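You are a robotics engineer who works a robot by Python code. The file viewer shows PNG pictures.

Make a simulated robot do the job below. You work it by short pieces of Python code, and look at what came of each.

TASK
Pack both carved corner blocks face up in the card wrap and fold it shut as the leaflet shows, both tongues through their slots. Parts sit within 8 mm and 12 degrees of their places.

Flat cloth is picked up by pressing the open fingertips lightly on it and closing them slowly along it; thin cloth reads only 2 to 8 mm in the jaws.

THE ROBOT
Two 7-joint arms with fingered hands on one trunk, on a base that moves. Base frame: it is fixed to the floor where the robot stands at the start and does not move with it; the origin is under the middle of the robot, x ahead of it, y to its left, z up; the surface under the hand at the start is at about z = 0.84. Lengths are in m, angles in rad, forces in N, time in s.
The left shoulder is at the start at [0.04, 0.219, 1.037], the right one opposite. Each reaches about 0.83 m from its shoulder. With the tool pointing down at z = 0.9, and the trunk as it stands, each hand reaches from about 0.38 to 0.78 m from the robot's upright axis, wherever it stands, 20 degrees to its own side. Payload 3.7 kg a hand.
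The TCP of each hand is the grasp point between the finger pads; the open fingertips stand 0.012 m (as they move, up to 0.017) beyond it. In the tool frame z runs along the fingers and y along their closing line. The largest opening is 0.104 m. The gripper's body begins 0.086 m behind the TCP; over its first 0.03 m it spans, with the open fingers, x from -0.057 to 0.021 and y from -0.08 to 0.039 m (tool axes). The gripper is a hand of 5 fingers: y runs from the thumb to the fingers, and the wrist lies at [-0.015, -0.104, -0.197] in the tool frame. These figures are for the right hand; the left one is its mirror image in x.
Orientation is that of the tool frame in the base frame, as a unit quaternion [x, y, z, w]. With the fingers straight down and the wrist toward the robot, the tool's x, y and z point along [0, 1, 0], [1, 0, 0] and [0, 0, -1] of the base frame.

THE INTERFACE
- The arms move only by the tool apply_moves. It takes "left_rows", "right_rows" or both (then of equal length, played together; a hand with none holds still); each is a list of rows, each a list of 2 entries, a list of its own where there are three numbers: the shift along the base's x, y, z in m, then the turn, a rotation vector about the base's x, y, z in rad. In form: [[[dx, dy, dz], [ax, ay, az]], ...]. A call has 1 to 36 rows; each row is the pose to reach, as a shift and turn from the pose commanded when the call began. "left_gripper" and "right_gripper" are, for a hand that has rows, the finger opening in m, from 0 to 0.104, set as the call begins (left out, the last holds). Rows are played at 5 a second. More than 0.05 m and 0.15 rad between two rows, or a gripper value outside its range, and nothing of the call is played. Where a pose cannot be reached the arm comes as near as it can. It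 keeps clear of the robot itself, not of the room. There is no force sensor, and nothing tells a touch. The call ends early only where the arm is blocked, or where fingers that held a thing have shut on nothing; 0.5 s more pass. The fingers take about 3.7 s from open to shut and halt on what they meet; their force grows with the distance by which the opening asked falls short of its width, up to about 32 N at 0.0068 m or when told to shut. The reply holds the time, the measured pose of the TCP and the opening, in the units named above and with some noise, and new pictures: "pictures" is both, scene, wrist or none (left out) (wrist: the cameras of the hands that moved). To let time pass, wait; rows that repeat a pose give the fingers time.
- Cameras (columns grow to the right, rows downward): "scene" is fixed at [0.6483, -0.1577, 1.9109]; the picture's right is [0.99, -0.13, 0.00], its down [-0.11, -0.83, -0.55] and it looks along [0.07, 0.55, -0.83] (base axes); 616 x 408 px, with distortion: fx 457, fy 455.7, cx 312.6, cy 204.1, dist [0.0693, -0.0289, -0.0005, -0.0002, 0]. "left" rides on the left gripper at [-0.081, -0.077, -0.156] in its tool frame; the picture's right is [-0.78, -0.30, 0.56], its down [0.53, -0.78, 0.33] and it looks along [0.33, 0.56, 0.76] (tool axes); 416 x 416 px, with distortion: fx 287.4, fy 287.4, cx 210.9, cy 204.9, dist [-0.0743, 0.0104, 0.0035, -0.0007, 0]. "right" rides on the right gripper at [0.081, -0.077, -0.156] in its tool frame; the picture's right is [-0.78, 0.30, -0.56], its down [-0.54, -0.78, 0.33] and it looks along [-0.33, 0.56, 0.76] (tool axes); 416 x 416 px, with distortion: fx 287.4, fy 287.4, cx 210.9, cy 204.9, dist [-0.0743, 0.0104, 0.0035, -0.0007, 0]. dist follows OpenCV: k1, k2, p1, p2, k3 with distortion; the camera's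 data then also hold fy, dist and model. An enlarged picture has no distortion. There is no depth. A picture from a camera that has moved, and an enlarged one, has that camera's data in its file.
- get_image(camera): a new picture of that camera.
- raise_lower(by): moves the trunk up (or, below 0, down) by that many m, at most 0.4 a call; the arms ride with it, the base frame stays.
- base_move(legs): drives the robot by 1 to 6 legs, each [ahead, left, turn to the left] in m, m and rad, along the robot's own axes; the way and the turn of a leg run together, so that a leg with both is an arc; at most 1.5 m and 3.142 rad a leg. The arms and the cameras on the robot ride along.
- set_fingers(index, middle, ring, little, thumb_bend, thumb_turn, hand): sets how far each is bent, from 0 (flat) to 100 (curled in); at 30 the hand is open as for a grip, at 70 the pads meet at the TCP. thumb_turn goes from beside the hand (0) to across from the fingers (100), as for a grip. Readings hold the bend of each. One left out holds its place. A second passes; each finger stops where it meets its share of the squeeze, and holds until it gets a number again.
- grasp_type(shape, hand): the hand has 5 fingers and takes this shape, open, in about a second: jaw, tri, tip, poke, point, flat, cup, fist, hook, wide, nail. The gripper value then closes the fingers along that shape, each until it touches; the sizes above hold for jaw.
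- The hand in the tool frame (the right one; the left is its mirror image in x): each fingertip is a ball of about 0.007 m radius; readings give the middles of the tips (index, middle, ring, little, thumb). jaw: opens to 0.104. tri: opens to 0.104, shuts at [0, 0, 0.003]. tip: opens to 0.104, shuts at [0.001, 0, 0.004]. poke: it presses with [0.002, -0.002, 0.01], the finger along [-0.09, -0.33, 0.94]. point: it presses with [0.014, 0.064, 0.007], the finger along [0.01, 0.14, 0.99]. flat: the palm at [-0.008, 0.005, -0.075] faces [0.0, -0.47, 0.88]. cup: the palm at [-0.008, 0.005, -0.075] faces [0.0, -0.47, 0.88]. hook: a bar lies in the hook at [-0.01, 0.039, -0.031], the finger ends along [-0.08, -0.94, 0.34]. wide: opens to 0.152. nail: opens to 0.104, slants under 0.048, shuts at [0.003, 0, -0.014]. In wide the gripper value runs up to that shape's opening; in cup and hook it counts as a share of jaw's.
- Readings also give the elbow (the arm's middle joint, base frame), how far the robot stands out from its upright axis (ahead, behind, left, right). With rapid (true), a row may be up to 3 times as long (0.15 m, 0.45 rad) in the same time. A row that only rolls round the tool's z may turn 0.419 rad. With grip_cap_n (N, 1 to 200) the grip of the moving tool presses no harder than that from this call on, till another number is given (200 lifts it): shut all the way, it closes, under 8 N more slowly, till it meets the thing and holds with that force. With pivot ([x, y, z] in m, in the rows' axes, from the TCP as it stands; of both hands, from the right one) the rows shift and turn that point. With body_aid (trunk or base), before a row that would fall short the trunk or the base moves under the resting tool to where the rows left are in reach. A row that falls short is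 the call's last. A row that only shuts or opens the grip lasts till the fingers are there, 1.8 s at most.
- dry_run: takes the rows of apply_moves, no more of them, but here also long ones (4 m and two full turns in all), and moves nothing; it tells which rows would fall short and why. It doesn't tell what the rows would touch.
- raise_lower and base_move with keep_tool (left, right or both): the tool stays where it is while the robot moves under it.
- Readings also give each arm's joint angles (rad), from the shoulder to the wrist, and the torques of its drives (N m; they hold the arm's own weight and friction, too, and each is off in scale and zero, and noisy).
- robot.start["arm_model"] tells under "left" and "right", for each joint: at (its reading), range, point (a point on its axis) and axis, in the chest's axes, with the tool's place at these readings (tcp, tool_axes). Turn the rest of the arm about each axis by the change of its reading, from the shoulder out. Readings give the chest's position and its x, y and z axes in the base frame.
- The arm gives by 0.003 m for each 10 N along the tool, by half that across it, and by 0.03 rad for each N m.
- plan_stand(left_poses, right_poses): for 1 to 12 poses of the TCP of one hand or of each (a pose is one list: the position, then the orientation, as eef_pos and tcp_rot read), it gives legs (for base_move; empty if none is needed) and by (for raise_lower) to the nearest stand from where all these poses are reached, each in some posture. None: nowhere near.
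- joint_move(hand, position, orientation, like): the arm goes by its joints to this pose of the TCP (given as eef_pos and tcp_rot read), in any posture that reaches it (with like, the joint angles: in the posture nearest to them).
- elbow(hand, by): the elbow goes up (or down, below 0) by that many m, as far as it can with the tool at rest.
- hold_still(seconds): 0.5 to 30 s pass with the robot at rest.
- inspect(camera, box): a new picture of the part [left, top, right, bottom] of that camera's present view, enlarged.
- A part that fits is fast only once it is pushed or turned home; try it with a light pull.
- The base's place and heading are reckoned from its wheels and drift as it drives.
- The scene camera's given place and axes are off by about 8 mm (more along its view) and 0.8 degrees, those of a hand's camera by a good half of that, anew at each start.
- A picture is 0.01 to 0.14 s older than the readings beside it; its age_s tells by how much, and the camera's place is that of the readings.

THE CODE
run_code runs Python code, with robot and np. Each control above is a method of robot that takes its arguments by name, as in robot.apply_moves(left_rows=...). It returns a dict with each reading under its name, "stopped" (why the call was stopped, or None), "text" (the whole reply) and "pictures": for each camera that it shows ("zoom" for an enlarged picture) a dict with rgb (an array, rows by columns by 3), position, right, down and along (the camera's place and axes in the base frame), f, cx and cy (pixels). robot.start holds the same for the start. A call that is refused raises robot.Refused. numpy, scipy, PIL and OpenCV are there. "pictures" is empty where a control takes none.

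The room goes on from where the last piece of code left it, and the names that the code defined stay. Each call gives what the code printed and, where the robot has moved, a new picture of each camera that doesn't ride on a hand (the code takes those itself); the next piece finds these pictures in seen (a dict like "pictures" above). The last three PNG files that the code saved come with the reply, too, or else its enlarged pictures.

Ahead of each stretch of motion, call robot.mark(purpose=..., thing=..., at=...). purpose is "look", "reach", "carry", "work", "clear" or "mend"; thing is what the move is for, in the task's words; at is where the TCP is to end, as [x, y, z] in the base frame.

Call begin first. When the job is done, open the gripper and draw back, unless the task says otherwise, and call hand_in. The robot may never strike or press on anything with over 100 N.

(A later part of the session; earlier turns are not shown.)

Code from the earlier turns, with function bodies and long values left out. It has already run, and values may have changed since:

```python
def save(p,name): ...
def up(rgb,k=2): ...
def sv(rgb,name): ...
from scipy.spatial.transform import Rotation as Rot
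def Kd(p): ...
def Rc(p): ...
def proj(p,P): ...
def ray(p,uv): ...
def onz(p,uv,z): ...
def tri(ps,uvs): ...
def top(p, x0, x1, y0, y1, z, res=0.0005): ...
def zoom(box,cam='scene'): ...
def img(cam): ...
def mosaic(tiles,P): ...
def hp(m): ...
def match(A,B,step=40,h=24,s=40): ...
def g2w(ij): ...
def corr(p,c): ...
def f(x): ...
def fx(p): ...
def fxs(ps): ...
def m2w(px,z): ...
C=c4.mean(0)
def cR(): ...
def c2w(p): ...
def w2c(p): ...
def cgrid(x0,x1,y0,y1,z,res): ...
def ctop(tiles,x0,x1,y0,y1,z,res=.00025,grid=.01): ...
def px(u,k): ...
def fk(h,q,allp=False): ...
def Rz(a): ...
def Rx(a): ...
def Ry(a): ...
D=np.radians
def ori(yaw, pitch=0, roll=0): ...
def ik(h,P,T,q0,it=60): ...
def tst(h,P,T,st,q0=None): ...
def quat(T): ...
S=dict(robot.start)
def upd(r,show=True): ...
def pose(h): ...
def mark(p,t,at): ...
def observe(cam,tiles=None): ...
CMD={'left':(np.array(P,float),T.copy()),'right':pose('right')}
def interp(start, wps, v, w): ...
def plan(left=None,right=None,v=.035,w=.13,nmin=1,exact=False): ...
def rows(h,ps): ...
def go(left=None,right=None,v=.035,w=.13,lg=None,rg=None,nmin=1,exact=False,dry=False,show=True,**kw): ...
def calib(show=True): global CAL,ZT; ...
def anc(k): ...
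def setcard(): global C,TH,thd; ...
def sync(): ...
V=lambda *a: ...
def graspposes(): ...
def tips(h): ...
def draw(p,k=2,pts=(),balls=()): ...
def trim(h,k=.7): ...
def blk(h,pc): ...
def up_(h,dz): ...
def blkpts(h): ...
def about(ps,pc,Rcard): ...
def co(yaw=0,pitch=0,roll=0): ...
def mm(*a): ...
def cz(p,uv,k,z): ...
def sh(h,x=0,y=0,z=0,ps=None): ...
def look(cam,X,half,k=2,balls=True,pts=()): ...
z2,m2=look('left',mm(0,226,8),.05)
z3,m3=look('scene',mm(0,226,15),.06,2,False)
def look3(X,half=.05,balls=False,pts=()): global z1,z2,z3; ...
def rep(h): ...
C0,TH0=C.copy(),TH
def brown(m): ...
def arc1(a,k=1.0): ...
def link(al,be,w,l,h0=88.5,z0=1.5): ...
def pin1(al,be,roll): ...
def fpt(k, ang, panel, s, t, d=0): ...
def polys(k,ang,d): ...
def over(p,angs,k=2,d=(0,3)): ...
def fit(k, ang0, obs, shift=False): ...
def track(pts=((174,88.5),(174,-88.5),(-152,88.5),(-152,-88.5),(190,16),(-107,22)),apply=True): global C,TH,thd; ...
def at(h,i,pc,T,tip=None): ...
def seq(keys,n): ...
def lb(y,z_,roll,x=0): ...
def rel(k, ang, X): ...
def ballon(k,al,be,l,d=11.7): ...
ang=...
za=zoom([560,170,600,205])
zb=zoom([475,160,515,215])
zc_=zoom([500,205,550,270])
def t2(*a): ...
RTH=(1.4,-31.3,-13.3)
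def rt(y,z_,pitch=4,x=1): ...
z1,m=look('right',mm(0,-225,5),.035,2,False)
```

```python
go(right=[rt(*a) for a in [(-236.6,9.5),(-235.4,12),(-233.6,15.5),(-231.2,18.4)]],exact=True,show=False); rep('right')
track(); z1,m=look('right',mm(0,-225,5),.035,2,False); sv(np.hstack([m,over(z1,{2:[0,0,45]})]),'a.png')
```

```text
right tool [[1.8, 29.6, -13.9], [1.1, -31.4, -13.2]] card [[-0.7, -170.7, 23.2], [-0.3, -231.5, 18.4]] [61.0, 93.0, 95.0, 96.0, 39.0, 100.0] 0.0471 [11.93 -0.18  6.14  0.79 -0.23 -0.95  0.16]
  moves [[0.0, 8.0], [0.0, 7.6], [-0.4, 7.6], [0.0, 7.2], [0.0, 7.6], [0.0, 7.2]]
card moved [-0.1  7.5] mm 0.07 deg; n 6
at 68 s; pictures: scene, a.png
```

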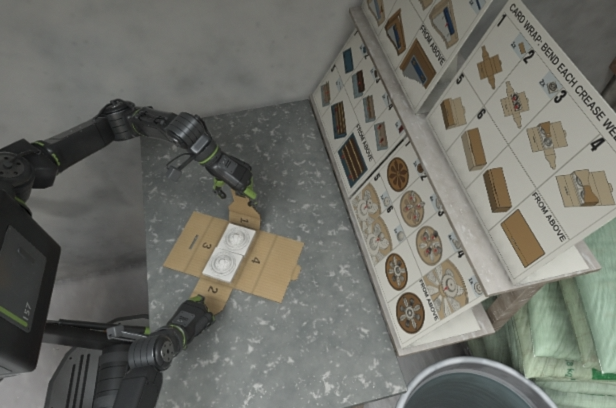

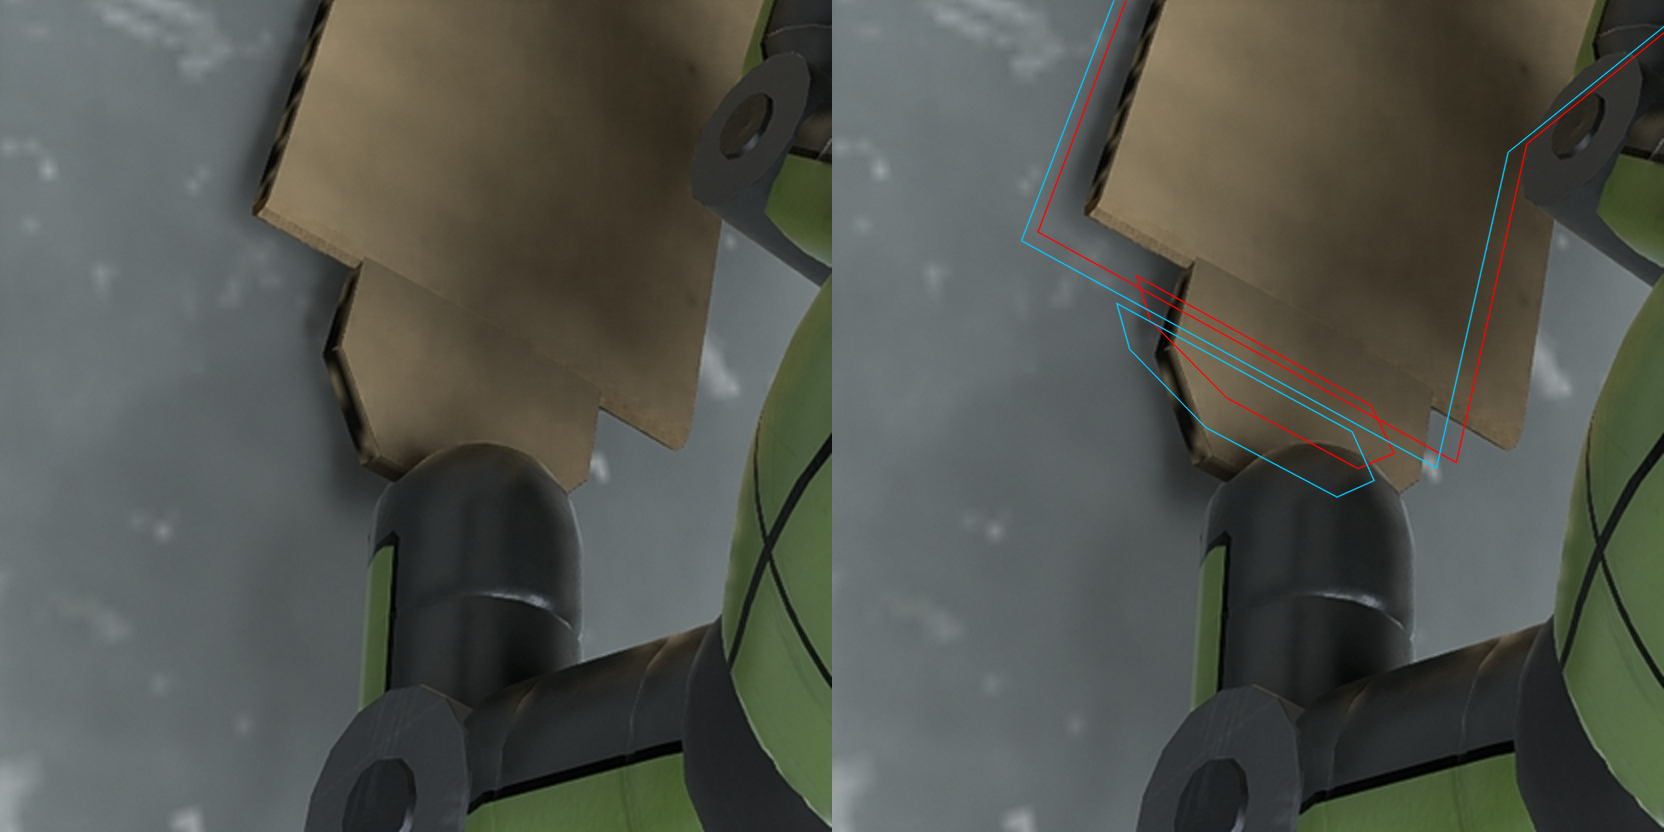

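```python
y0=-238.7
go(right=[rt(y0+d,18.4,p) for d,p in [(.7,1),(1.5,-2),(2.7,-4),(4.4,-6),(6.8,-8.3)]],exact=True,show=False); rep('right')
track(); z1,m=look('right',mm(0,-218,5),.04,2,False); sv(np.hstack([m,over(z1,{2:[0,0,45]})]),'a.png')
```

```text
right tool [[1.8, 29.6, -13.9], [1.0, -31.7, -15.0]] card [[-1.4, -171.9, 12.2], [-0.6, -232.4, 22.0]] [61.0, 93.0, 95.0, 96.0, 39.0, 100.0] 0.0465 [12.57  0.64  5.79  0.74 -0.28 -0.64  0.16]
  moves [[0.0, 0.4], [0.0, 0.0], [0.0, 0.0], [-14.0, 5.2], [0.0, 0.0], [0.0, 0.0]]
card moved [0.  0.1] mm 0.02 deg; n 5
at 70 s; pictures: scene, a.png
```

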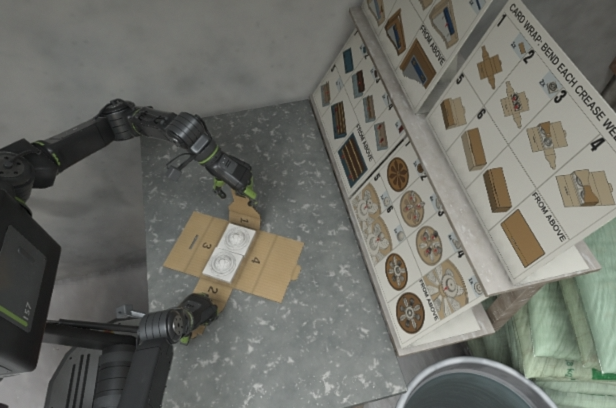

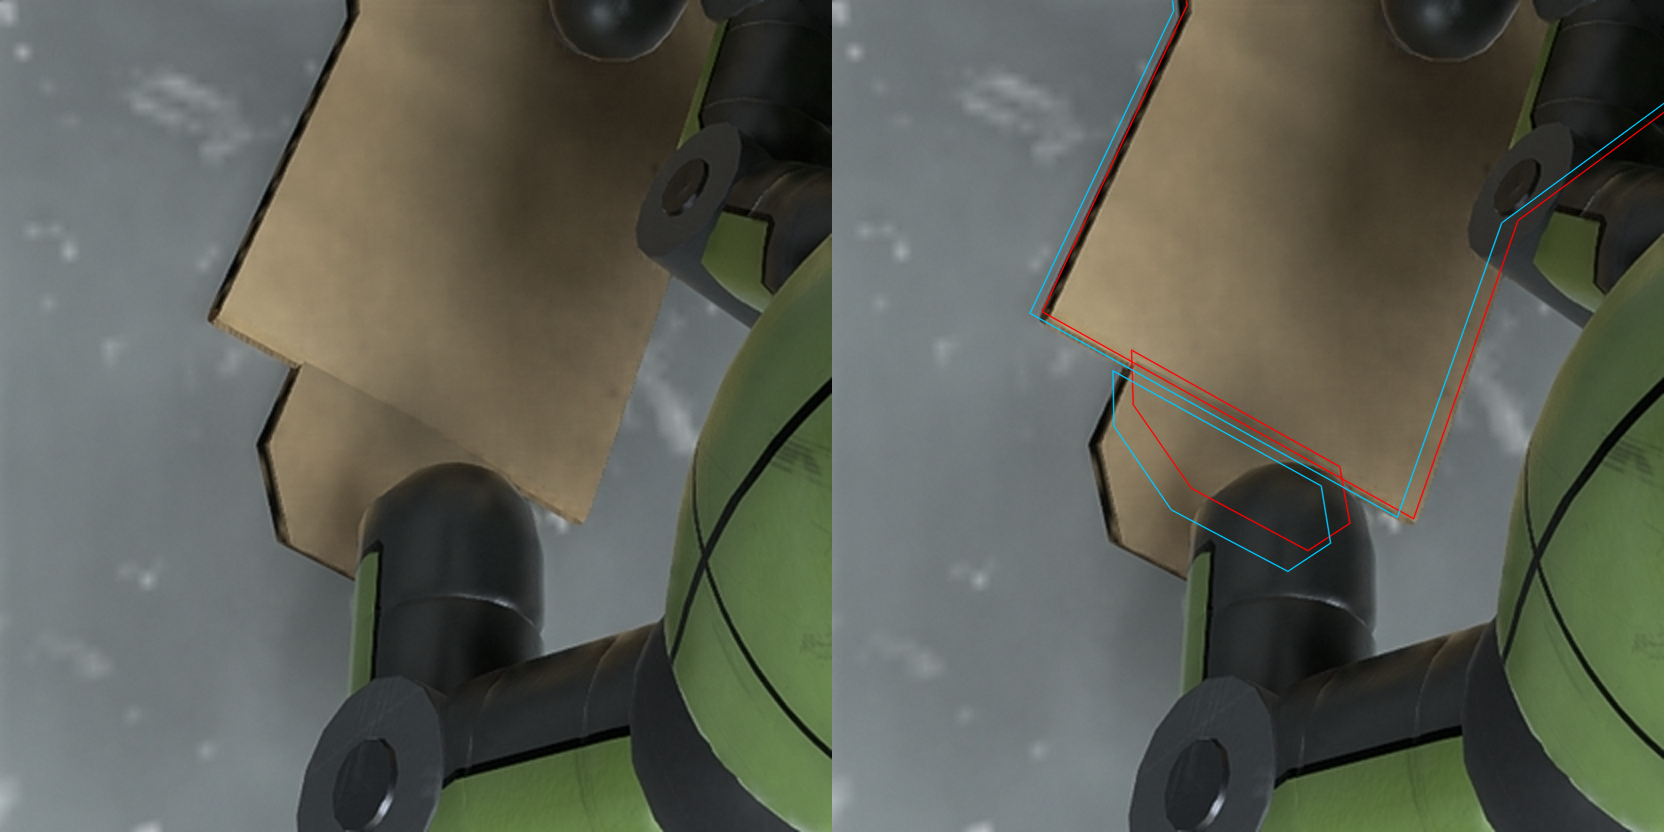

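```python
mark('mend','card wrap tongue of flap 2',rt(-241.5,7)[0])
go(right=[rt(-242,15,-1),rt(-242,9,1.8),rt(-241.5,6.8,1.8)],exact=True,show=False); rep('right')
go(right=[rt(-241,6.0,1.5)]*3,exact=True,rg=.024,grip_cap_n=5,show=False); rep('right')
track(); z1,m=look('right',mm(0,-218,5),.04,2,False); sv(np.hstack([m,over(z1,{2:[0,0,0]})]),'a.png')
```

```text
right tool [[1.8, 29.6, -13.9], [1.0, -31.7, -15.0]] card [[-0.3, -181.2, 11.5], [0.4, -242.5, 10.7]] [61.0, 93.0, 95.0, 96.0, 39.0, 100.0] 0.0463 [10.59 -0.07  5.32  1.28 -0.21 -0.55  0.16]
right tool [[1.5, 24.6, -15.3], [0.7, -27.8, -14.4]] card [[0.0, -185.9, 11.5], [0.8, -238.3, 9.0]] [70.0, 98.0, 99.0, 100.0, 45.0, 100.0] 0.0364 [10.71  0.33  5.36  0.77 -0.28 -0.85  0.13]
  moves [[0.0, 2.8], [0.0, 2.8], [0.0, 3.6], [-10.0, 8.0], [0.0, 2.8], [-0.4, 3.2]]
card moved [-0.1  3.1] mm -0.1 deg; n 5
at 72 s; pictures: scene, a.png
```

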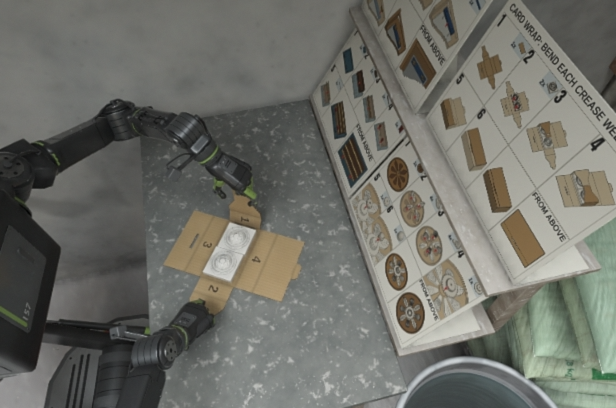

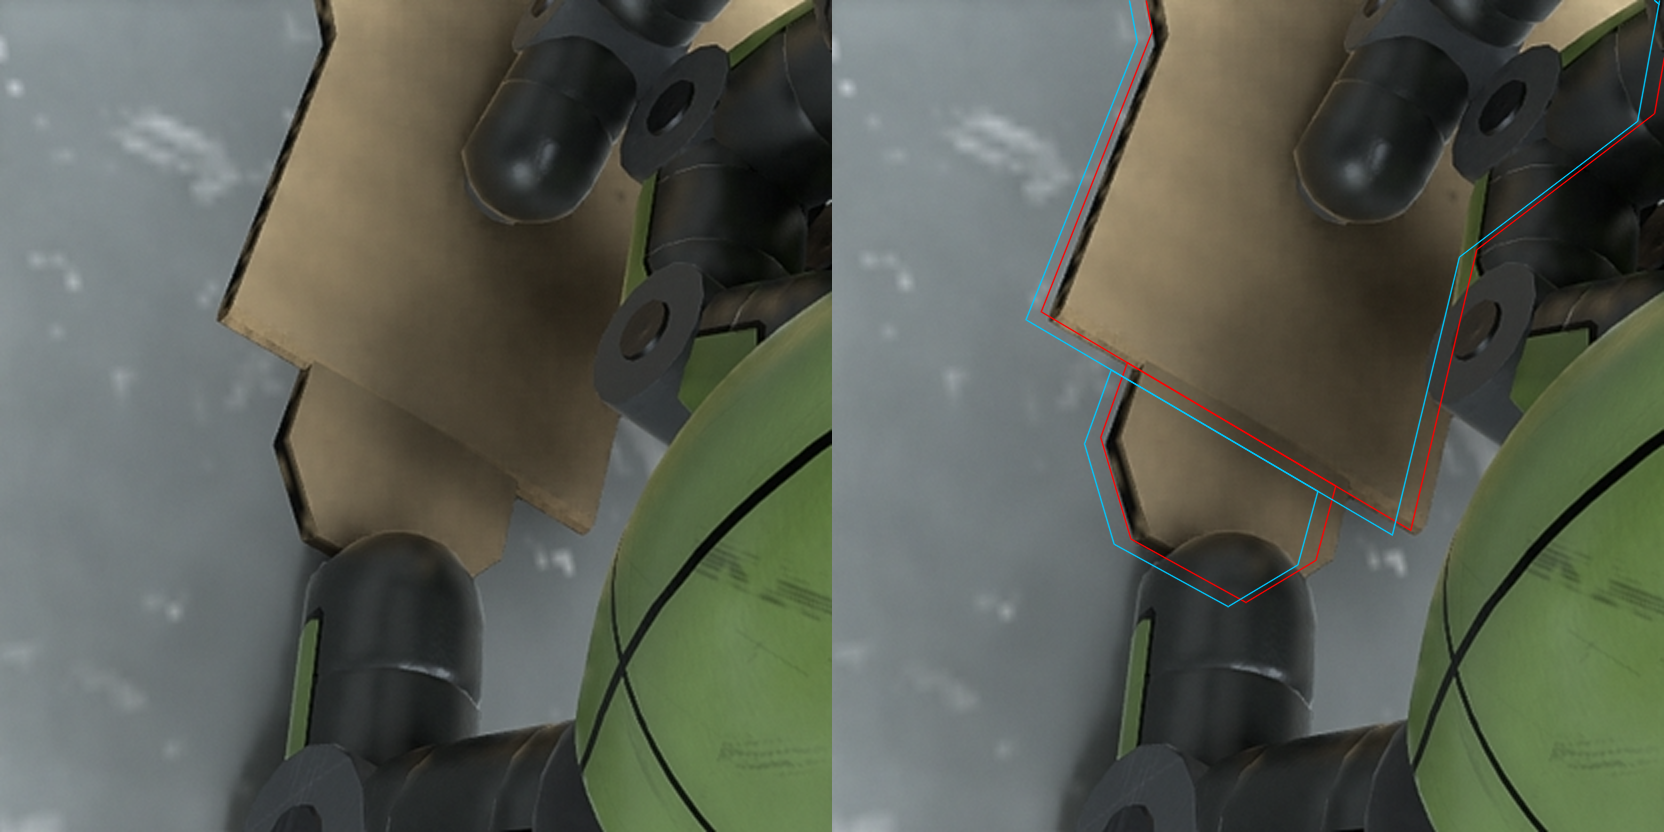

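```python
b0=CMD['right']; ip=w2c(b0[0]+b0[1]@V(.0015,.0246,-.0153))-V(0,.002,.007)
W=[about(sh('right',0,0,-.3,b0),ip,Rx(-D(a))) for a in (2,4,6,8,10)]
mark('work','card wrap tongue of flap 2',W[-1][0])
go(right=W,exact=True,show=False); rep('right')
track(); z1,m=look('right',mm(0,-214,5),.04,2,False); sv(np.hstack([m,over(z1,{2:[0,0,35]})]),'a.png')
```

```text
t: 73.0
left_eef_pos: [0.5343, 0.5005, 0.9702]
left_tcp_rot: [0.846, 0.533, -0.022, 0.014]
left_width: 0.058
left_shape: nail
left_bend: [52.0, 93.0, 95.0, 96.0, 38.0, 100.0]
left_fingertips: [[-0.0003, 0.0358, -0.0067], [0.0086, -0.004, -0.0468], [0.0256, -0.0065, -0.0551], [0.0357, -0.008, -0.0604], [-0.0004, -0.0371, -0.007]]
left_joint angles: [0.99, 0.923, -0.705, 1.934, 1.182, -1.41, 0.353]
left_joint torques: [10.02, 4.32, 6.16, 1.91, -0.04, 0.7, 0.15]
left_elbow: [0.2534, 0.7467, 1.0424]
right_eef_pos: [0.4078, 0.2348, 0.8386]
right_tcp_rot: [0.219, 0.973, -0.071, -0.014]
right_width: 0.0239
right_shape: nail
right_bend: [72.0, 96.0, 98.0, 99.0, 50.0, 100.0]
right_fingertips: [[0.0033, 0.0181, -0.0148], [-0.0091, -0.0041, -0.0519], [-0.0245, -0.0071, -0.0596], [-0.036, -0.0076, -0.0657], [0.0015, -0.0187, -0.0159]]
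right_joint angles: [1.571, 0.654, -1.89, 2.105, -1.967, 0.836, -2.679]
right_joint torques: [12.41, 0.64, 5.75, 0.51, -0.13, -0.48, 0.15]
right_elbow: [0.3412, -0.1155, 1.1342]
right joints allow a turn about the tool's z of: [5.934, -0.175]
trunk travel left (down, up): [-0.376, 0.096]
robot x, y, heading: [0.0305, 0.2803, 0.003]
stands out: [0.561, 0.359, 0.545, 0.466]
chest position: [0.0388, 0.2802, 1.1389]
chest axes: [[1.0, 0.0021, -0.0021], [-0.0021, 1.0, -0.001], [0.002, 0.001, 1.0]]
stopped in row 5 (right hand): the held thing left the tool; the commanded pose is now the measured one
Traceback (most recent call last):
  File "code60", line 5, in <module>
    go(right=W,exact=True,show=False); rep('right')
    ~~^^^^^^^^^^^^^^^^^^^^^^^^^^^^^^^
  File "code17", line 36, in go
    if r['stopped']: print(r['text']); raise RuntimeError('stopped: '+str(r['stopped']))
                                       ^^^^^^^^^^^^^^^^^^^^^^^^^^^^^^^^^^^^^^^^^^^^^^^^^
RuntimeError: stopped: stopped in row 5 (right hand): the held thing left the tool; the commanded pose is now the measured one
at 73 s; pictures: scene
```

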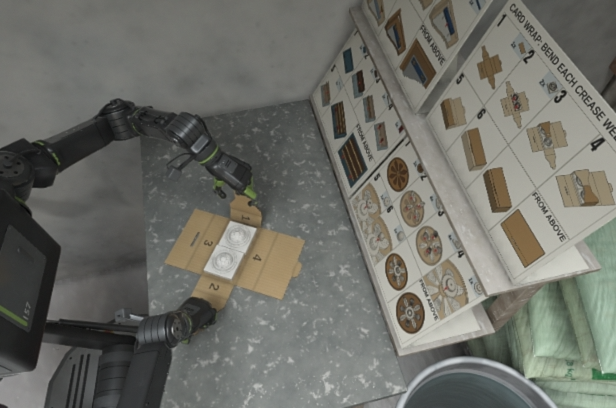

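```python
CMD['right']=pose('right')
_go=go
def go(*a,**k):
    try: return _go(*a,**k)
    except RuntimeError as e:
        s=str(e); 
        for h in CMD:
            if h+' hand' in s and 'now the measured' in s: CMD[h]=pose(h)
        raise
import io,contextlib
def tgo(*a,**k):
    buf=io.StringIO()
    try:
        with contextlib.redirect_stdout(buf): go(*a,show=False,**k)
        print(buf.getvalue(),end=''); return True
    except RuntimeError as e: print(e); return False
track(); rep('right'); z1,m=look('right',mm(0,-214,5),.04,2,False); sv(np.hstack([m,over(z1,{2:[0,0,35]})]),'a.png')
```

```text
moves [[-0.4, 5.6], [0.0, 5.2], [-0.4, 5.2], [-10.0, 10.4], [0.0, 5.2], [-0.4, 5.2]]
card moved [-0.2  5.2] mm 0.04 deg; n 5
right tool [[3.3, 18.1, -14.8], [1.5, -18.7, -15.9]] card [[-1.5, -198.9, 10.9], [0.3, -235.1, 17.3]] [72.0, 96.0, 98.0, 99.0, 50.0, 100.0] 0.0239 [12.41  0.64  5.75  0.51 -0.13 -0.48  0.15]
at 73 s; pictures: a.png
```

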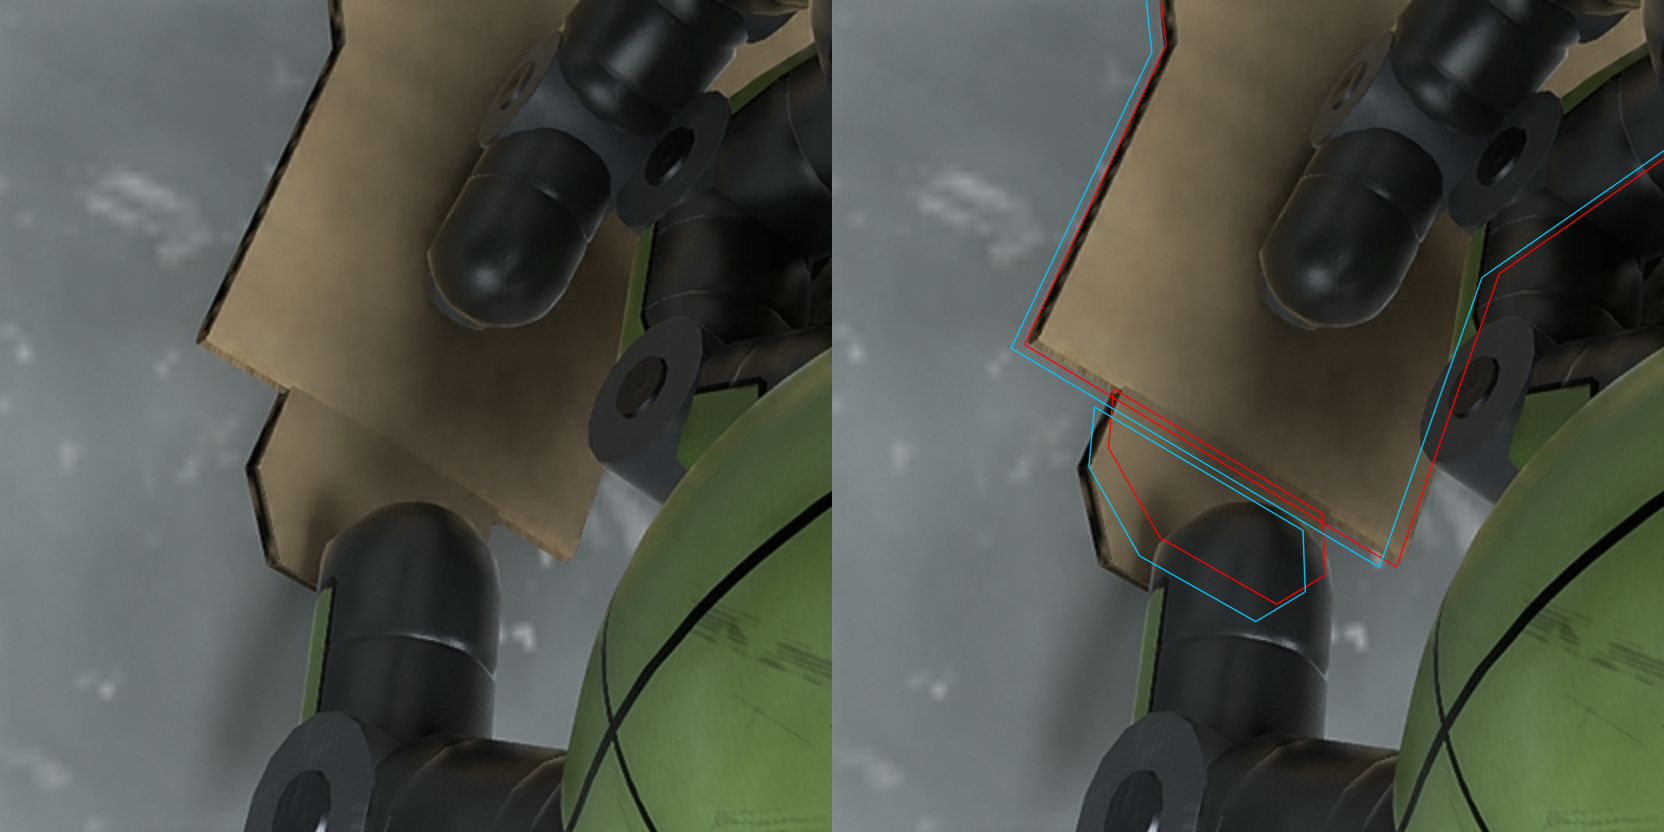

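```python
RTH=(1.2,-31.4,-13.8)
mark('mend','card wrap flap 2',rt(-194,93)[0])
tgo(right=[rt(-243,16,-3),rt(-244,12,3),rt(-243,7.2,4),rt(-241,7.2,4),rt(-238.8,7.2,4)],exact=True,rg=.046); rep('right')
def arc2(b,push): 
    r_=104.2-push; return rt(-130-r_*np.cos(D(b))-5.3,7.6+r_*np.sin(D(b)),4+max(0,b-15)*.15)
W=[arc2(b,p) for b,p in [(1.5,1.3),(4,2),(8,2.6),(13,3),(19,3.3),(26,3.5),(34,3.5),(42,3.5),(50,3.5)]]
tgo(right=W,exact=True); rep('right')
track(apply=False); z1,m=look('right',mm(0,-175,50),.075,2,False); sv(np.hstack([m,over(z1,{2:[0,50,0]})]),'a.png')
```

```text
right tool [[0.9, 30.4, -13.7], [1.0, -30.5, -14.5]] card [[2.9, -178.0, 11.9], [2.9, -238.9, 8.7]] [61.0, 93.0, 95.0, 96.0, 40.0, 100.0] 0.0442 [12.12 -0.28  6.08  0.51 -0.25 -0.94  0.09]
right tool [[0.9, 30.4, -13.7], [1.0, -29.8, -15.0]] card [[1.3, -139.4, 94.6], [1.1, -199.0, 86.0]] [61.0, 93.0, 95.0, 96.0, 40.0, 100.0] 0.0442 [11.84  0.52  5.99  0.36 -0.34 -0.94  0.14]
  moves [[0.0, 4.4], [0.0, 4.4], [0.0, 5.2], [-0.4, 4.8], [0.0, 4.4], [0.0, 4.8]]
card moved [-0.1  4.7] mm -0.09 deg; n 6
at 77 s; pictures: scene, a.png
```

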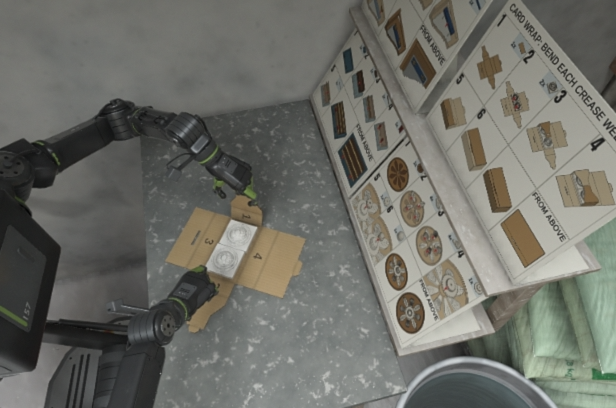

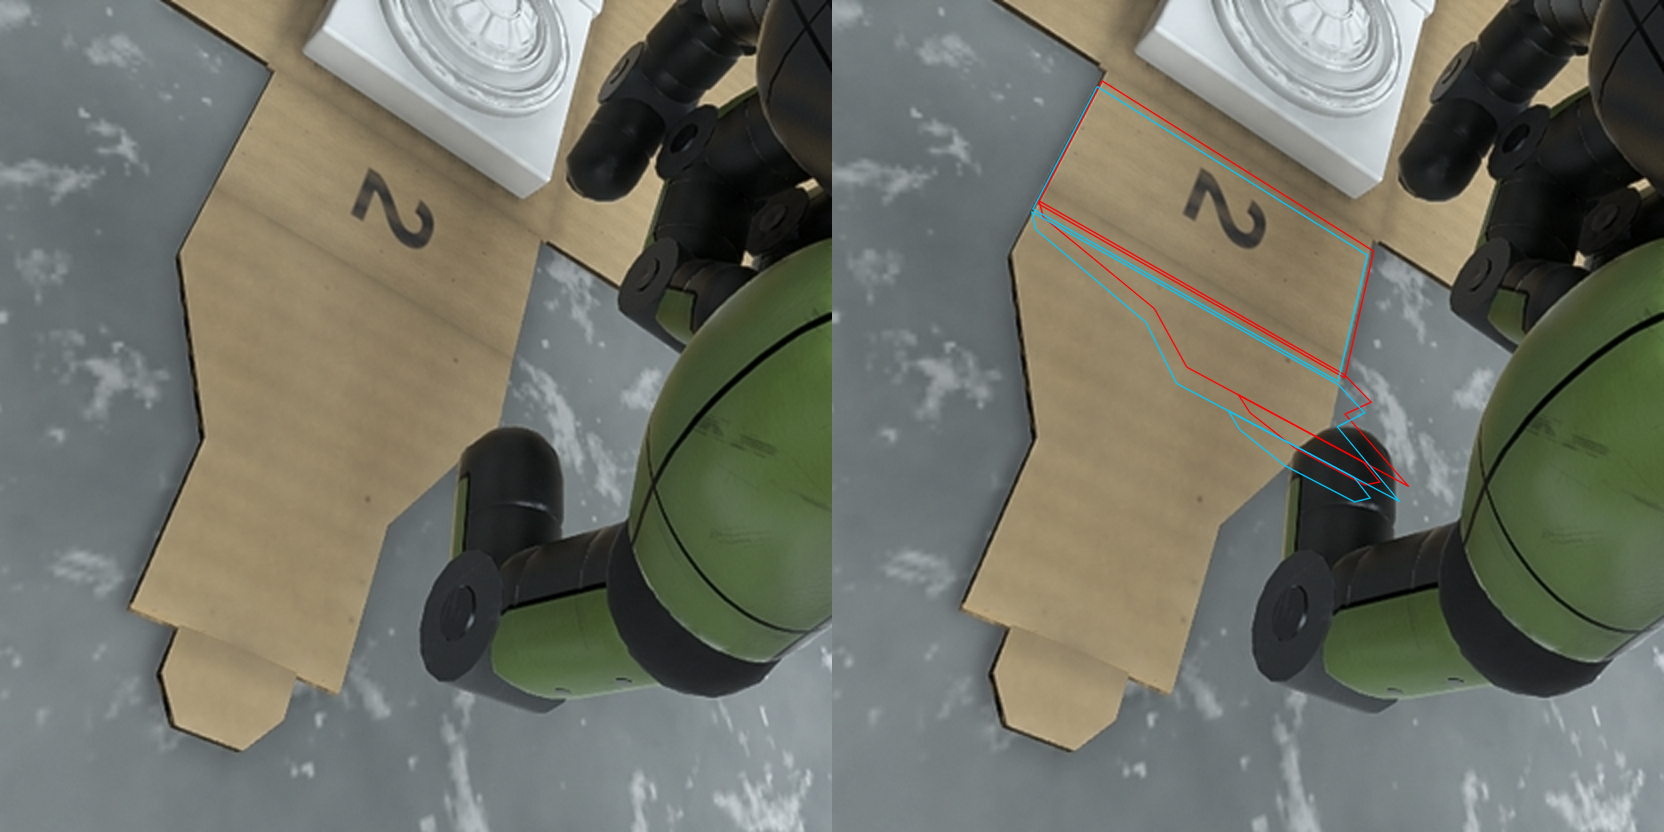

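```python
track(); print((C-C0)*1000)
W=[(mm(0,-205,45),co(45)),(mm(0,-208,8),co(0,.5))]
go(right=W+[(mm(0,-208,-7),co(0,.5))]+[about((mm(0,-208,-7),co(0,.5)),[0,-.13,.0015],Rx(-D(a))) for a in (15,30,45)],dry=True)
mark('reach','card wrap flap 2',mm(0,-208,-7))
tgo(right=W,rg=.051); rep('right'); print(w2c(pose('right')[0])*1000, Rot.from_matrix(cR().T@pose('right')[1]@CMD['right'][1].T@cR()).as_rotvec(degrees=True))
z1,m=look('right',mm(0,-208,8),.05,2,True); sv(np.hstack([m,over(z1,{2:[0,0,0]})]),'a.png')
```

```text
moves [[0.0, 4.4], [0.0, 4.4], [0.0, 5.2], [-11.2, 10.8], [0.0, 4.4], [0.0, 4.8]]
card moved [-0.   4.7] mm -0.1 deg; n 5
[ 6.2386 16.0891  0.    ]
19 rows: every row is in reach
right fingertips at the last pose, as now bent (base frame): [[0.451, 0.262, 0.9], [0.427, 0.291, 0.93], [0.422, 0.287, 0.947], [0.42, 0.285, 0.959], [0.397, 0.288, 0.9]]
right tool [[0.0, 32.5, -11.9], [0.2, -32.5, -13.2]] card [[31.4, -208.0, 19.8], [-33.7, -207.9, 20.8]] [57.0, 93.0, 95.0, 96.0, 38.0, 100.0] 0.0506 [12.86  0.37  5.26  0.85 -0.49  0.46  0.07]
[  -1.0812 -208.0804    7.759 ] [0.0713 0.1841 0.085 ]
at 80 s; pictures: scene, a.png
```

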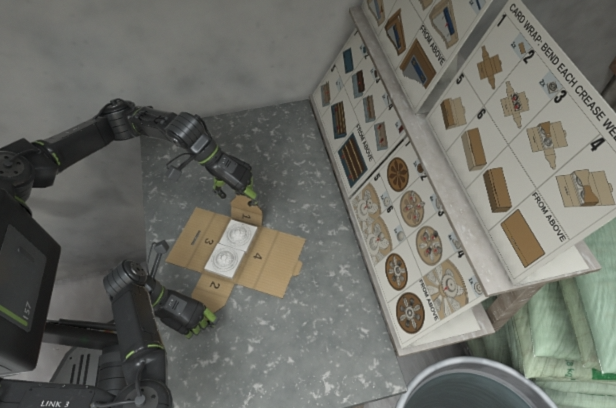

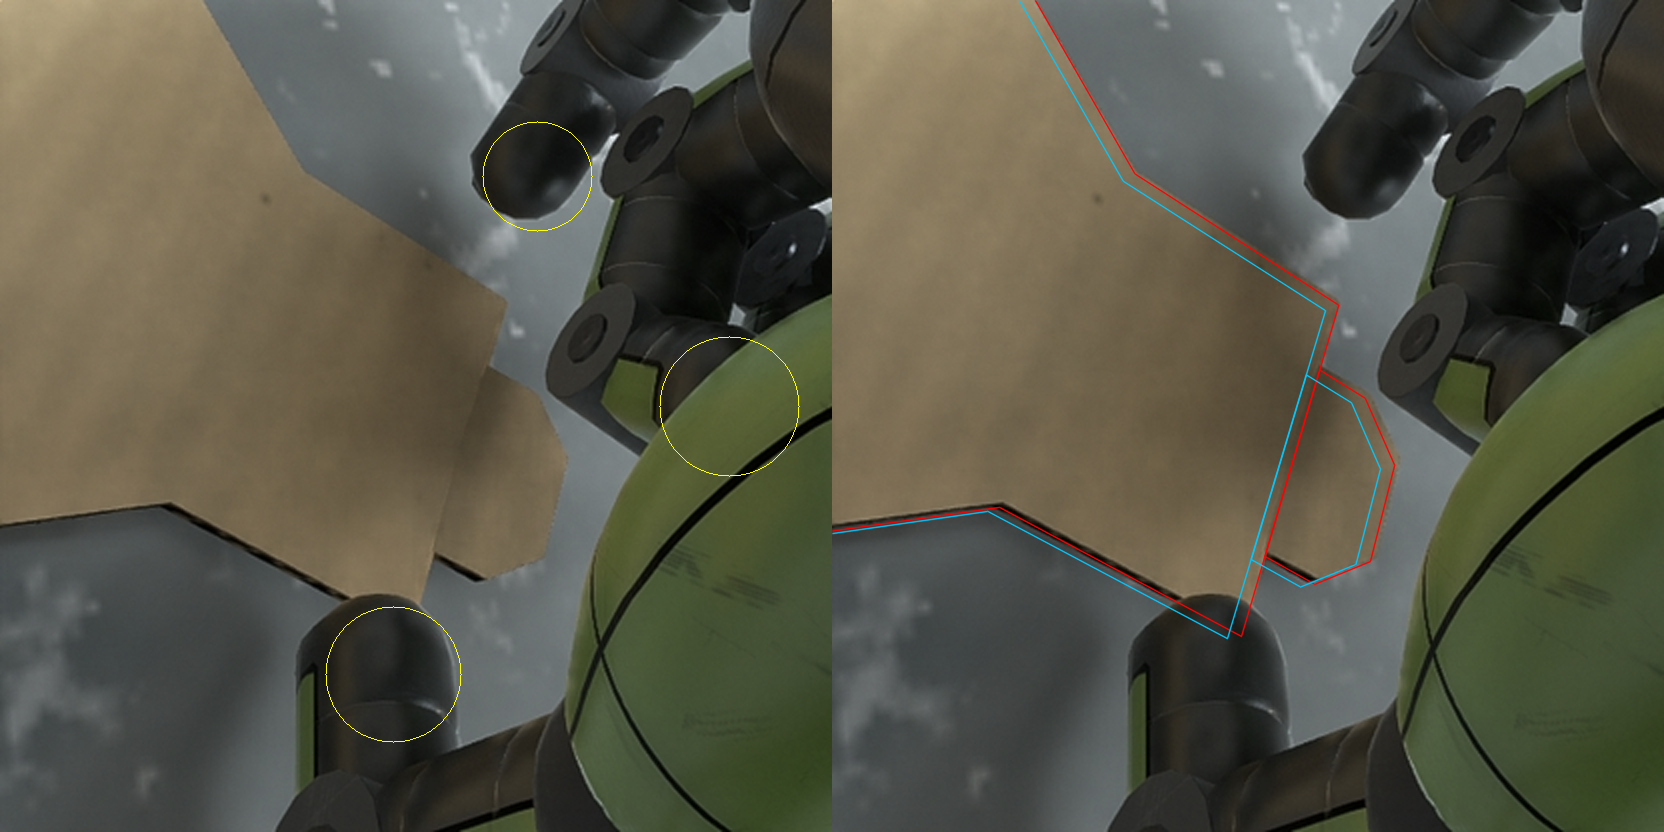

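```python
T=co(0,.8)
tgo(right=[(mm(1,-208,z_),T) for z_ in (2,-3,-5.3)],exact=True); rep('right')
tgo(right=[(mm(1,-208,z_),T) for z_ in (-6.5,-7.5,-8,-8)],exact=True,rg=0.0,grip_cap_n=5); rep('right')
if S['right_width']>.0385:
    g2=(mm(1,-208,-6.8),T)
    W=[about(g2,[0,-.13,.0015],Rx(-D(a))) for a in (2,6,11,17,23,30)]
    mark('work','card wrap flap 2',W[-1][0])
    tgo(right=W,exact=True); rep('right')
track(apply=False); z1,m=look('right',mm(0,-180,25),.07,2,False); sv(np.hstack([m,over(z1,{2:[0,30,0]})]),'a.png')
```

```text
right tool [[0.0, 32.5, -11.9], [0.2, -32.5, -13.2]] card [[34.4, -207.1, 8.1], [-30.6, -206.7, 8.4]] [57.0, 93.0, 95.0, 96.0, 38.0, 100.0] 0.0506 [11.64  0.42  4.3  -0.11 -0.26  0.13  0.08]
right tool [[1.3, 26.9, -13.6], [1.7, -29.0, -15.2]] card [[27.6, -205.8, 7.9], [-28.4, -205.3, 8.6]] [64.0, 96.0, 98.0, 99.0, 42.0, 100.0] 0.0408 [11.54  0.17  3.85  0.08 -0.3   0.41  0.11]
right tool [[1.3, 26.9, -13.6], [1.6, -27.7, -14.6]] card [[26.0, -193.6, 44.3], [-28.6, -193.2, 44.4]] [64.0, 100.0, 100.0, 100.0, 43.0, 100.0] 0.0408 [13.28  0.05  5.05 -0.56 -0.43  0.85  0.21]
  moves [[0.0, 2.8], [0.0, 2.8], [0.0, 2.8], [0.0, 2.8]]
card moved [0.  2.8] mm -0.0 deg; n 4
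at 84 s; pictures: scene, a.png
```

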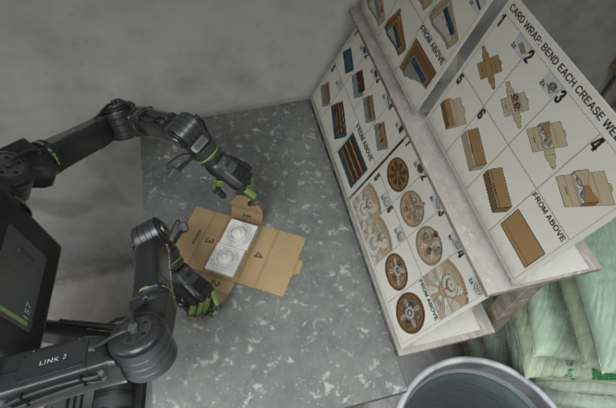

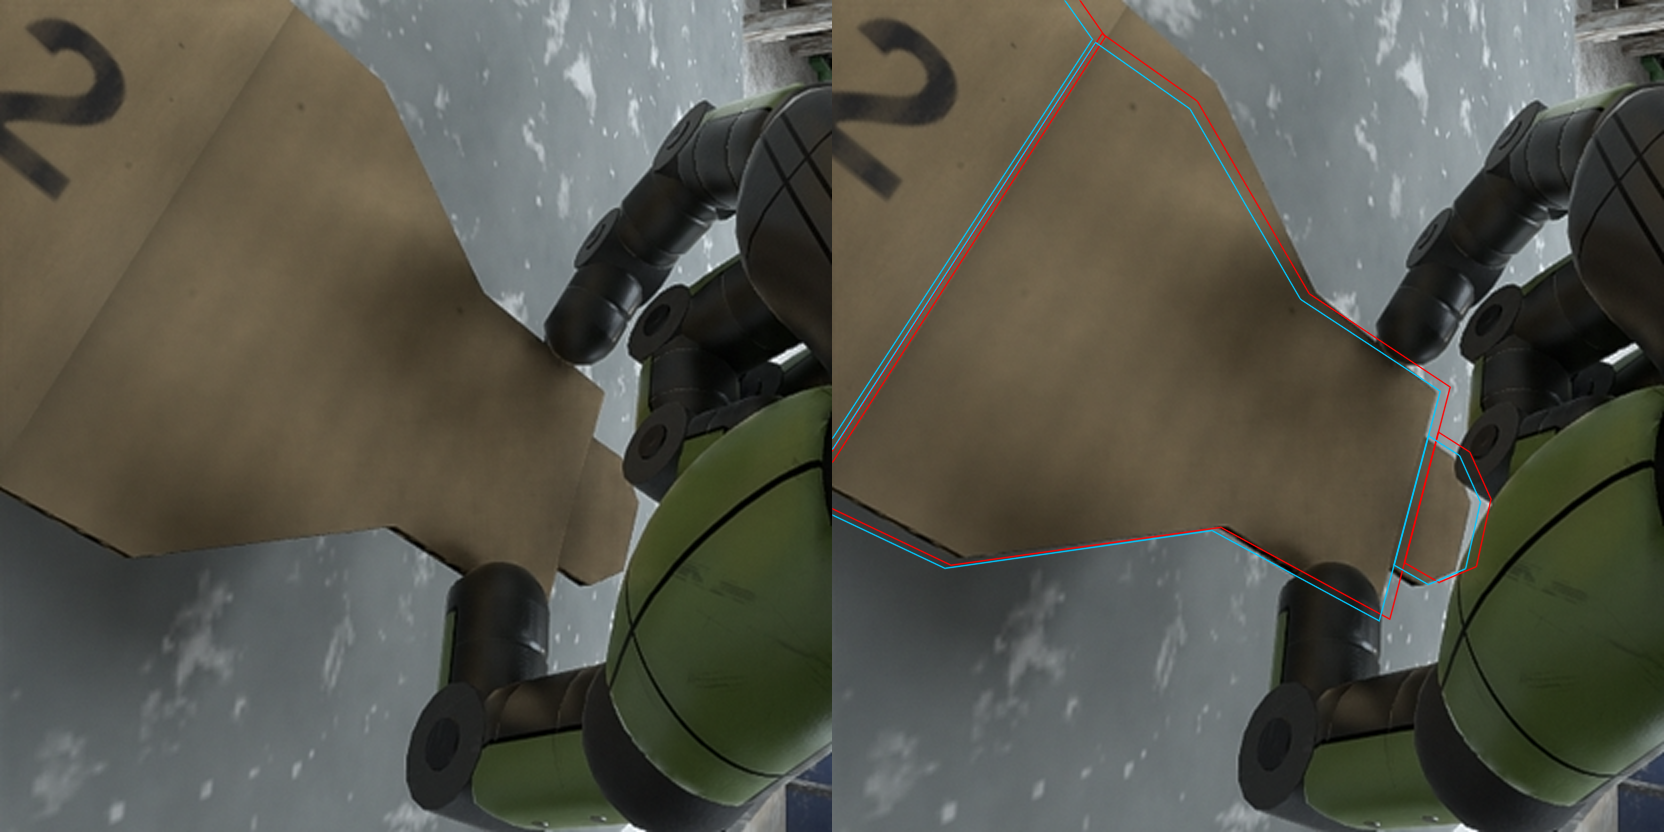

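```python
g2=CMD['right']; pv=V(0,-130-76*np.cos(D(30)),1.5+76*np.sin(D(30)))/1000
def pin2(al,be,roll):
    y,z_=link(al,be,41.5,76); P,T=about(g2,pv,Rx(-D(roll-30))); return (P+mm(0,-y,z_)-c2w(pv),T)
W=[pin2(*a) for a in seq([(14,9,30),(44,17,28)],7)]
tgo(right=W,exact=True); rep('right')
mark('clear','card wrap flap 2',W[-1][0])
tgo(right=[CMD['right']],rg=.054)
track()
z1,m=look('right',mm(0,-175,35),.08,2,False); z3,m3=look('scene',mm(0,-175,35),.08,2,False); sv(np.hstack([m,over(z1,{2:[18,2,0]})]),'a.png'); sv(m3,'b.png')
```

```text
stopped: stopped in row 7 (right hand): the held thing left the tool; the commanded pose is now the measured one
right tool [[1.9, 18.9, -14.2], [1.9, -21.1, -14.4]] card [[19.2, -152.2, 102.4], [-20.8, -152.3, 102.3]] [71.0, 93.0, 95.0, 97.0, 50.0, 100.0] 0.0271 [13.63  2.04  5.3  -1.01 -0.39  0.74  0.22]
  moves [[0.4, 3.6], [1.6, 3.6], [-12.0, -15.6], [0.8, 3.6], [0.4, 1.6]]
card moved [0.9 2.3] mm 0.4 deg; n 4
at 87 s; pictures: scene, a.png, b.png
```

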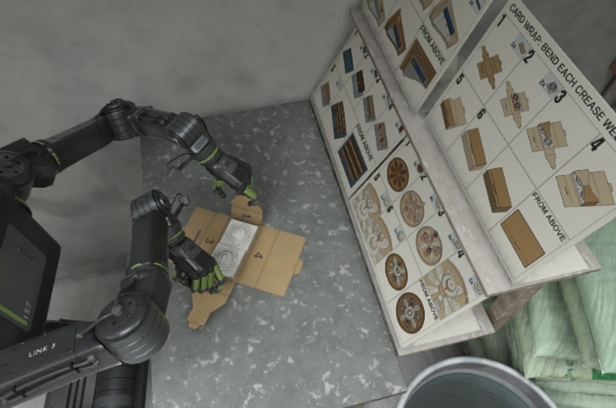

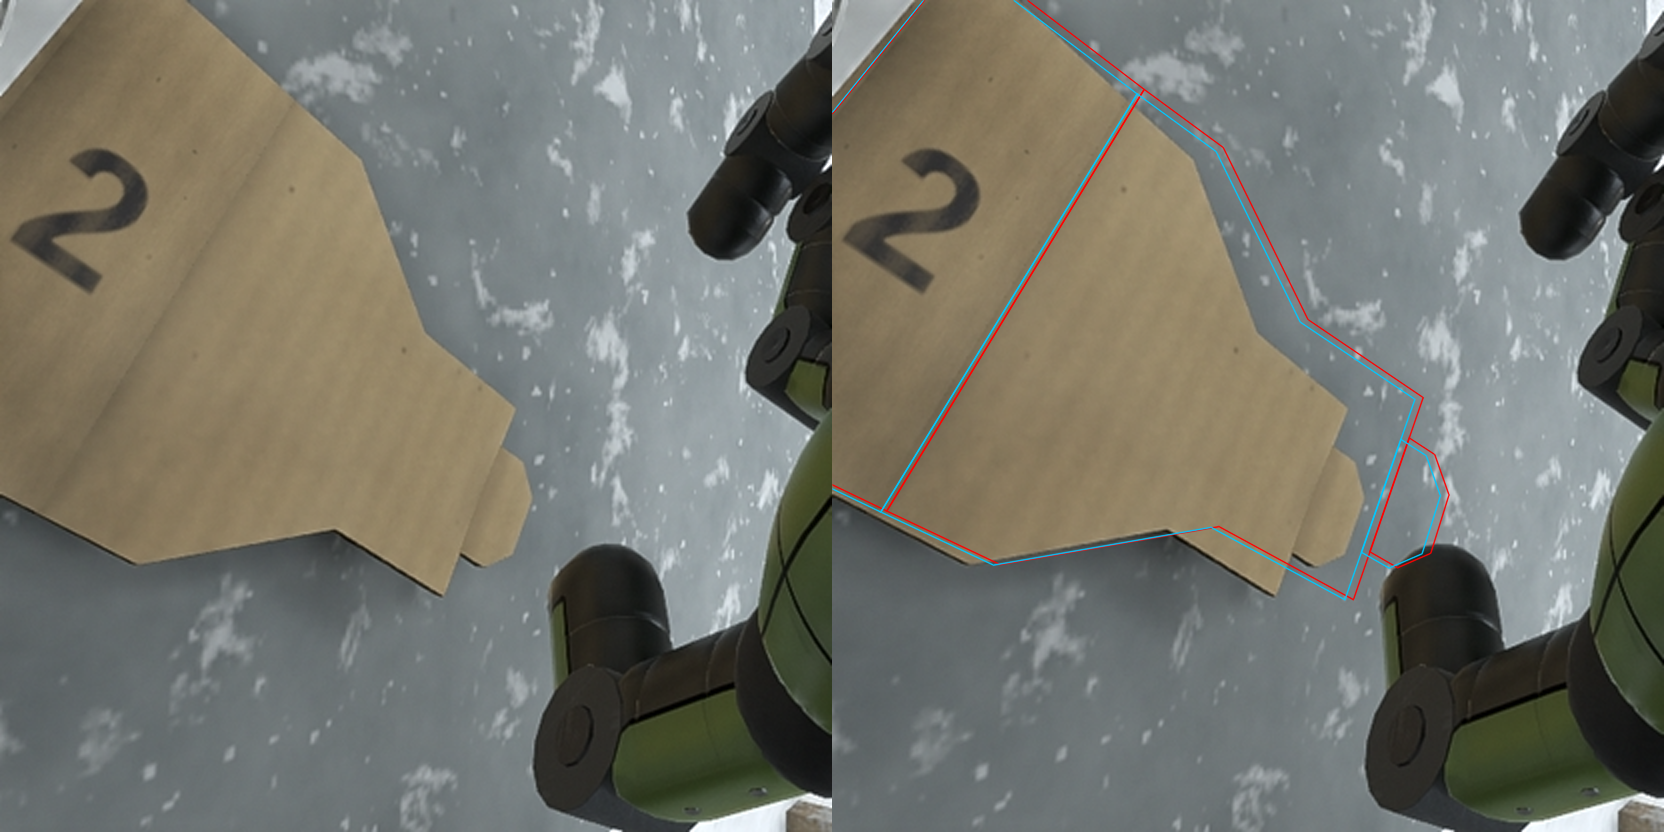

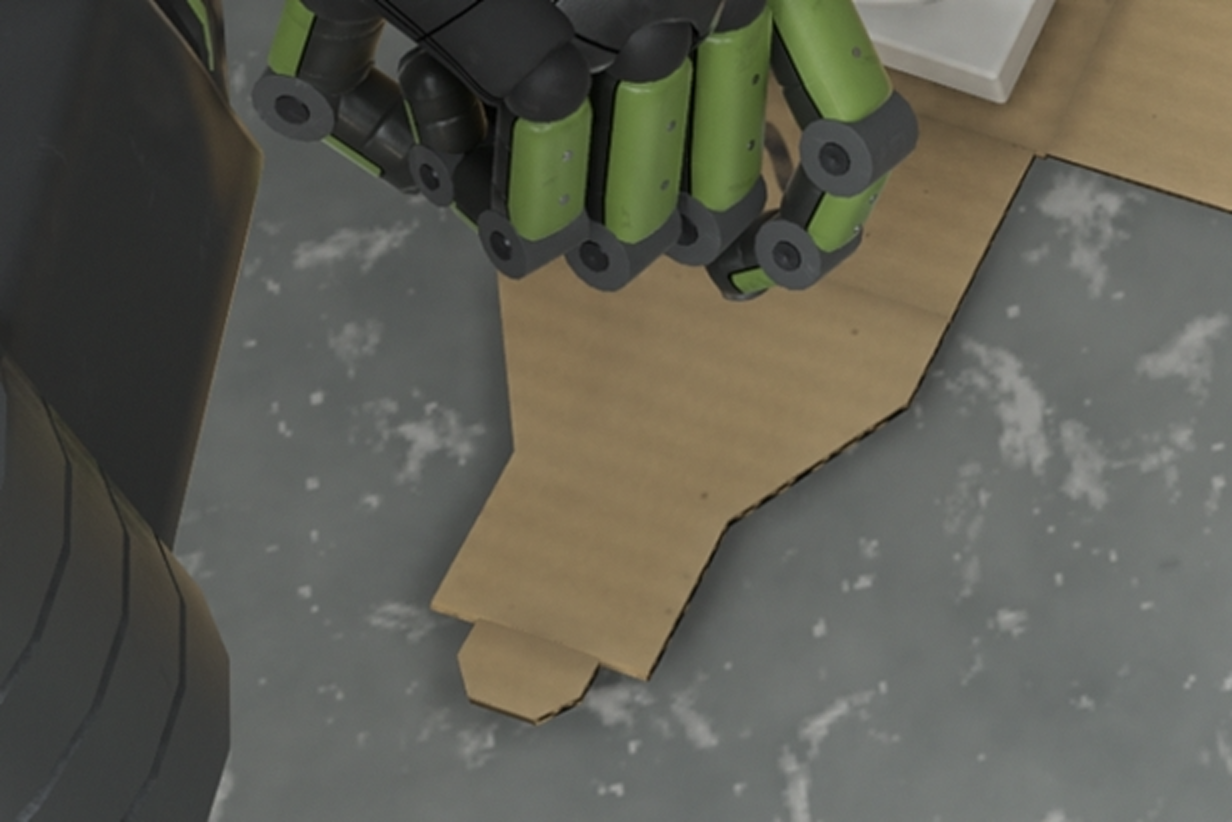

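```python
ang2=fit(2,[10,2,0],[(z3,(431,606),1,89,-23.2,0),(z3,(648,678),1,89,23.2,0),(z3,(469,699),2,15.2,-6.8,0),(z3,(537,720),2,15.2,6.8,0),(z3,(906,403),1,20.3,45.3,0),(z1,(515,408),1,89,23.2,0),(z1,(445,595),1,89,-23.2,0),(z1,(532,496),2,15.2,6.8,0),(z1,(513,553),2,15.2,-6.8,0),(z1,(361,159),1,20.3,45.3,0),(z1,(140,564),1,20.3,-45.3,0)])
print(t2((z3,(537,720)),(z1,(532,496))),t2((z3,(648,678)),(z1,(515,408))),t2((z3,(906,403)),(z1,(361,159))))
```

```text
flap 2 angles [ 8.8 -1.5  2.7] shift [ 0.5 -0. ] res mm [-0.8 -0.3 -0.5 -0.1 -0.6 -0.2 -1.3 -0.  -0.2  0.6  0.1 -0.9 -0.6 -0.5 -0.2 -0.1 -0.3 -0.7  0.3 -0.3  0.1 -0.5]
(array([   7.9, -232.4,   23.2]), array([0.7, 0.7])) (array([  23.5, -217.8,   20.4]), array([0.7, 0.7])) (array([  45.5, -149.1,   11.9]), array([0.4, 0.4]))
at 87 s; pictures: none, as the robot has not moved
```

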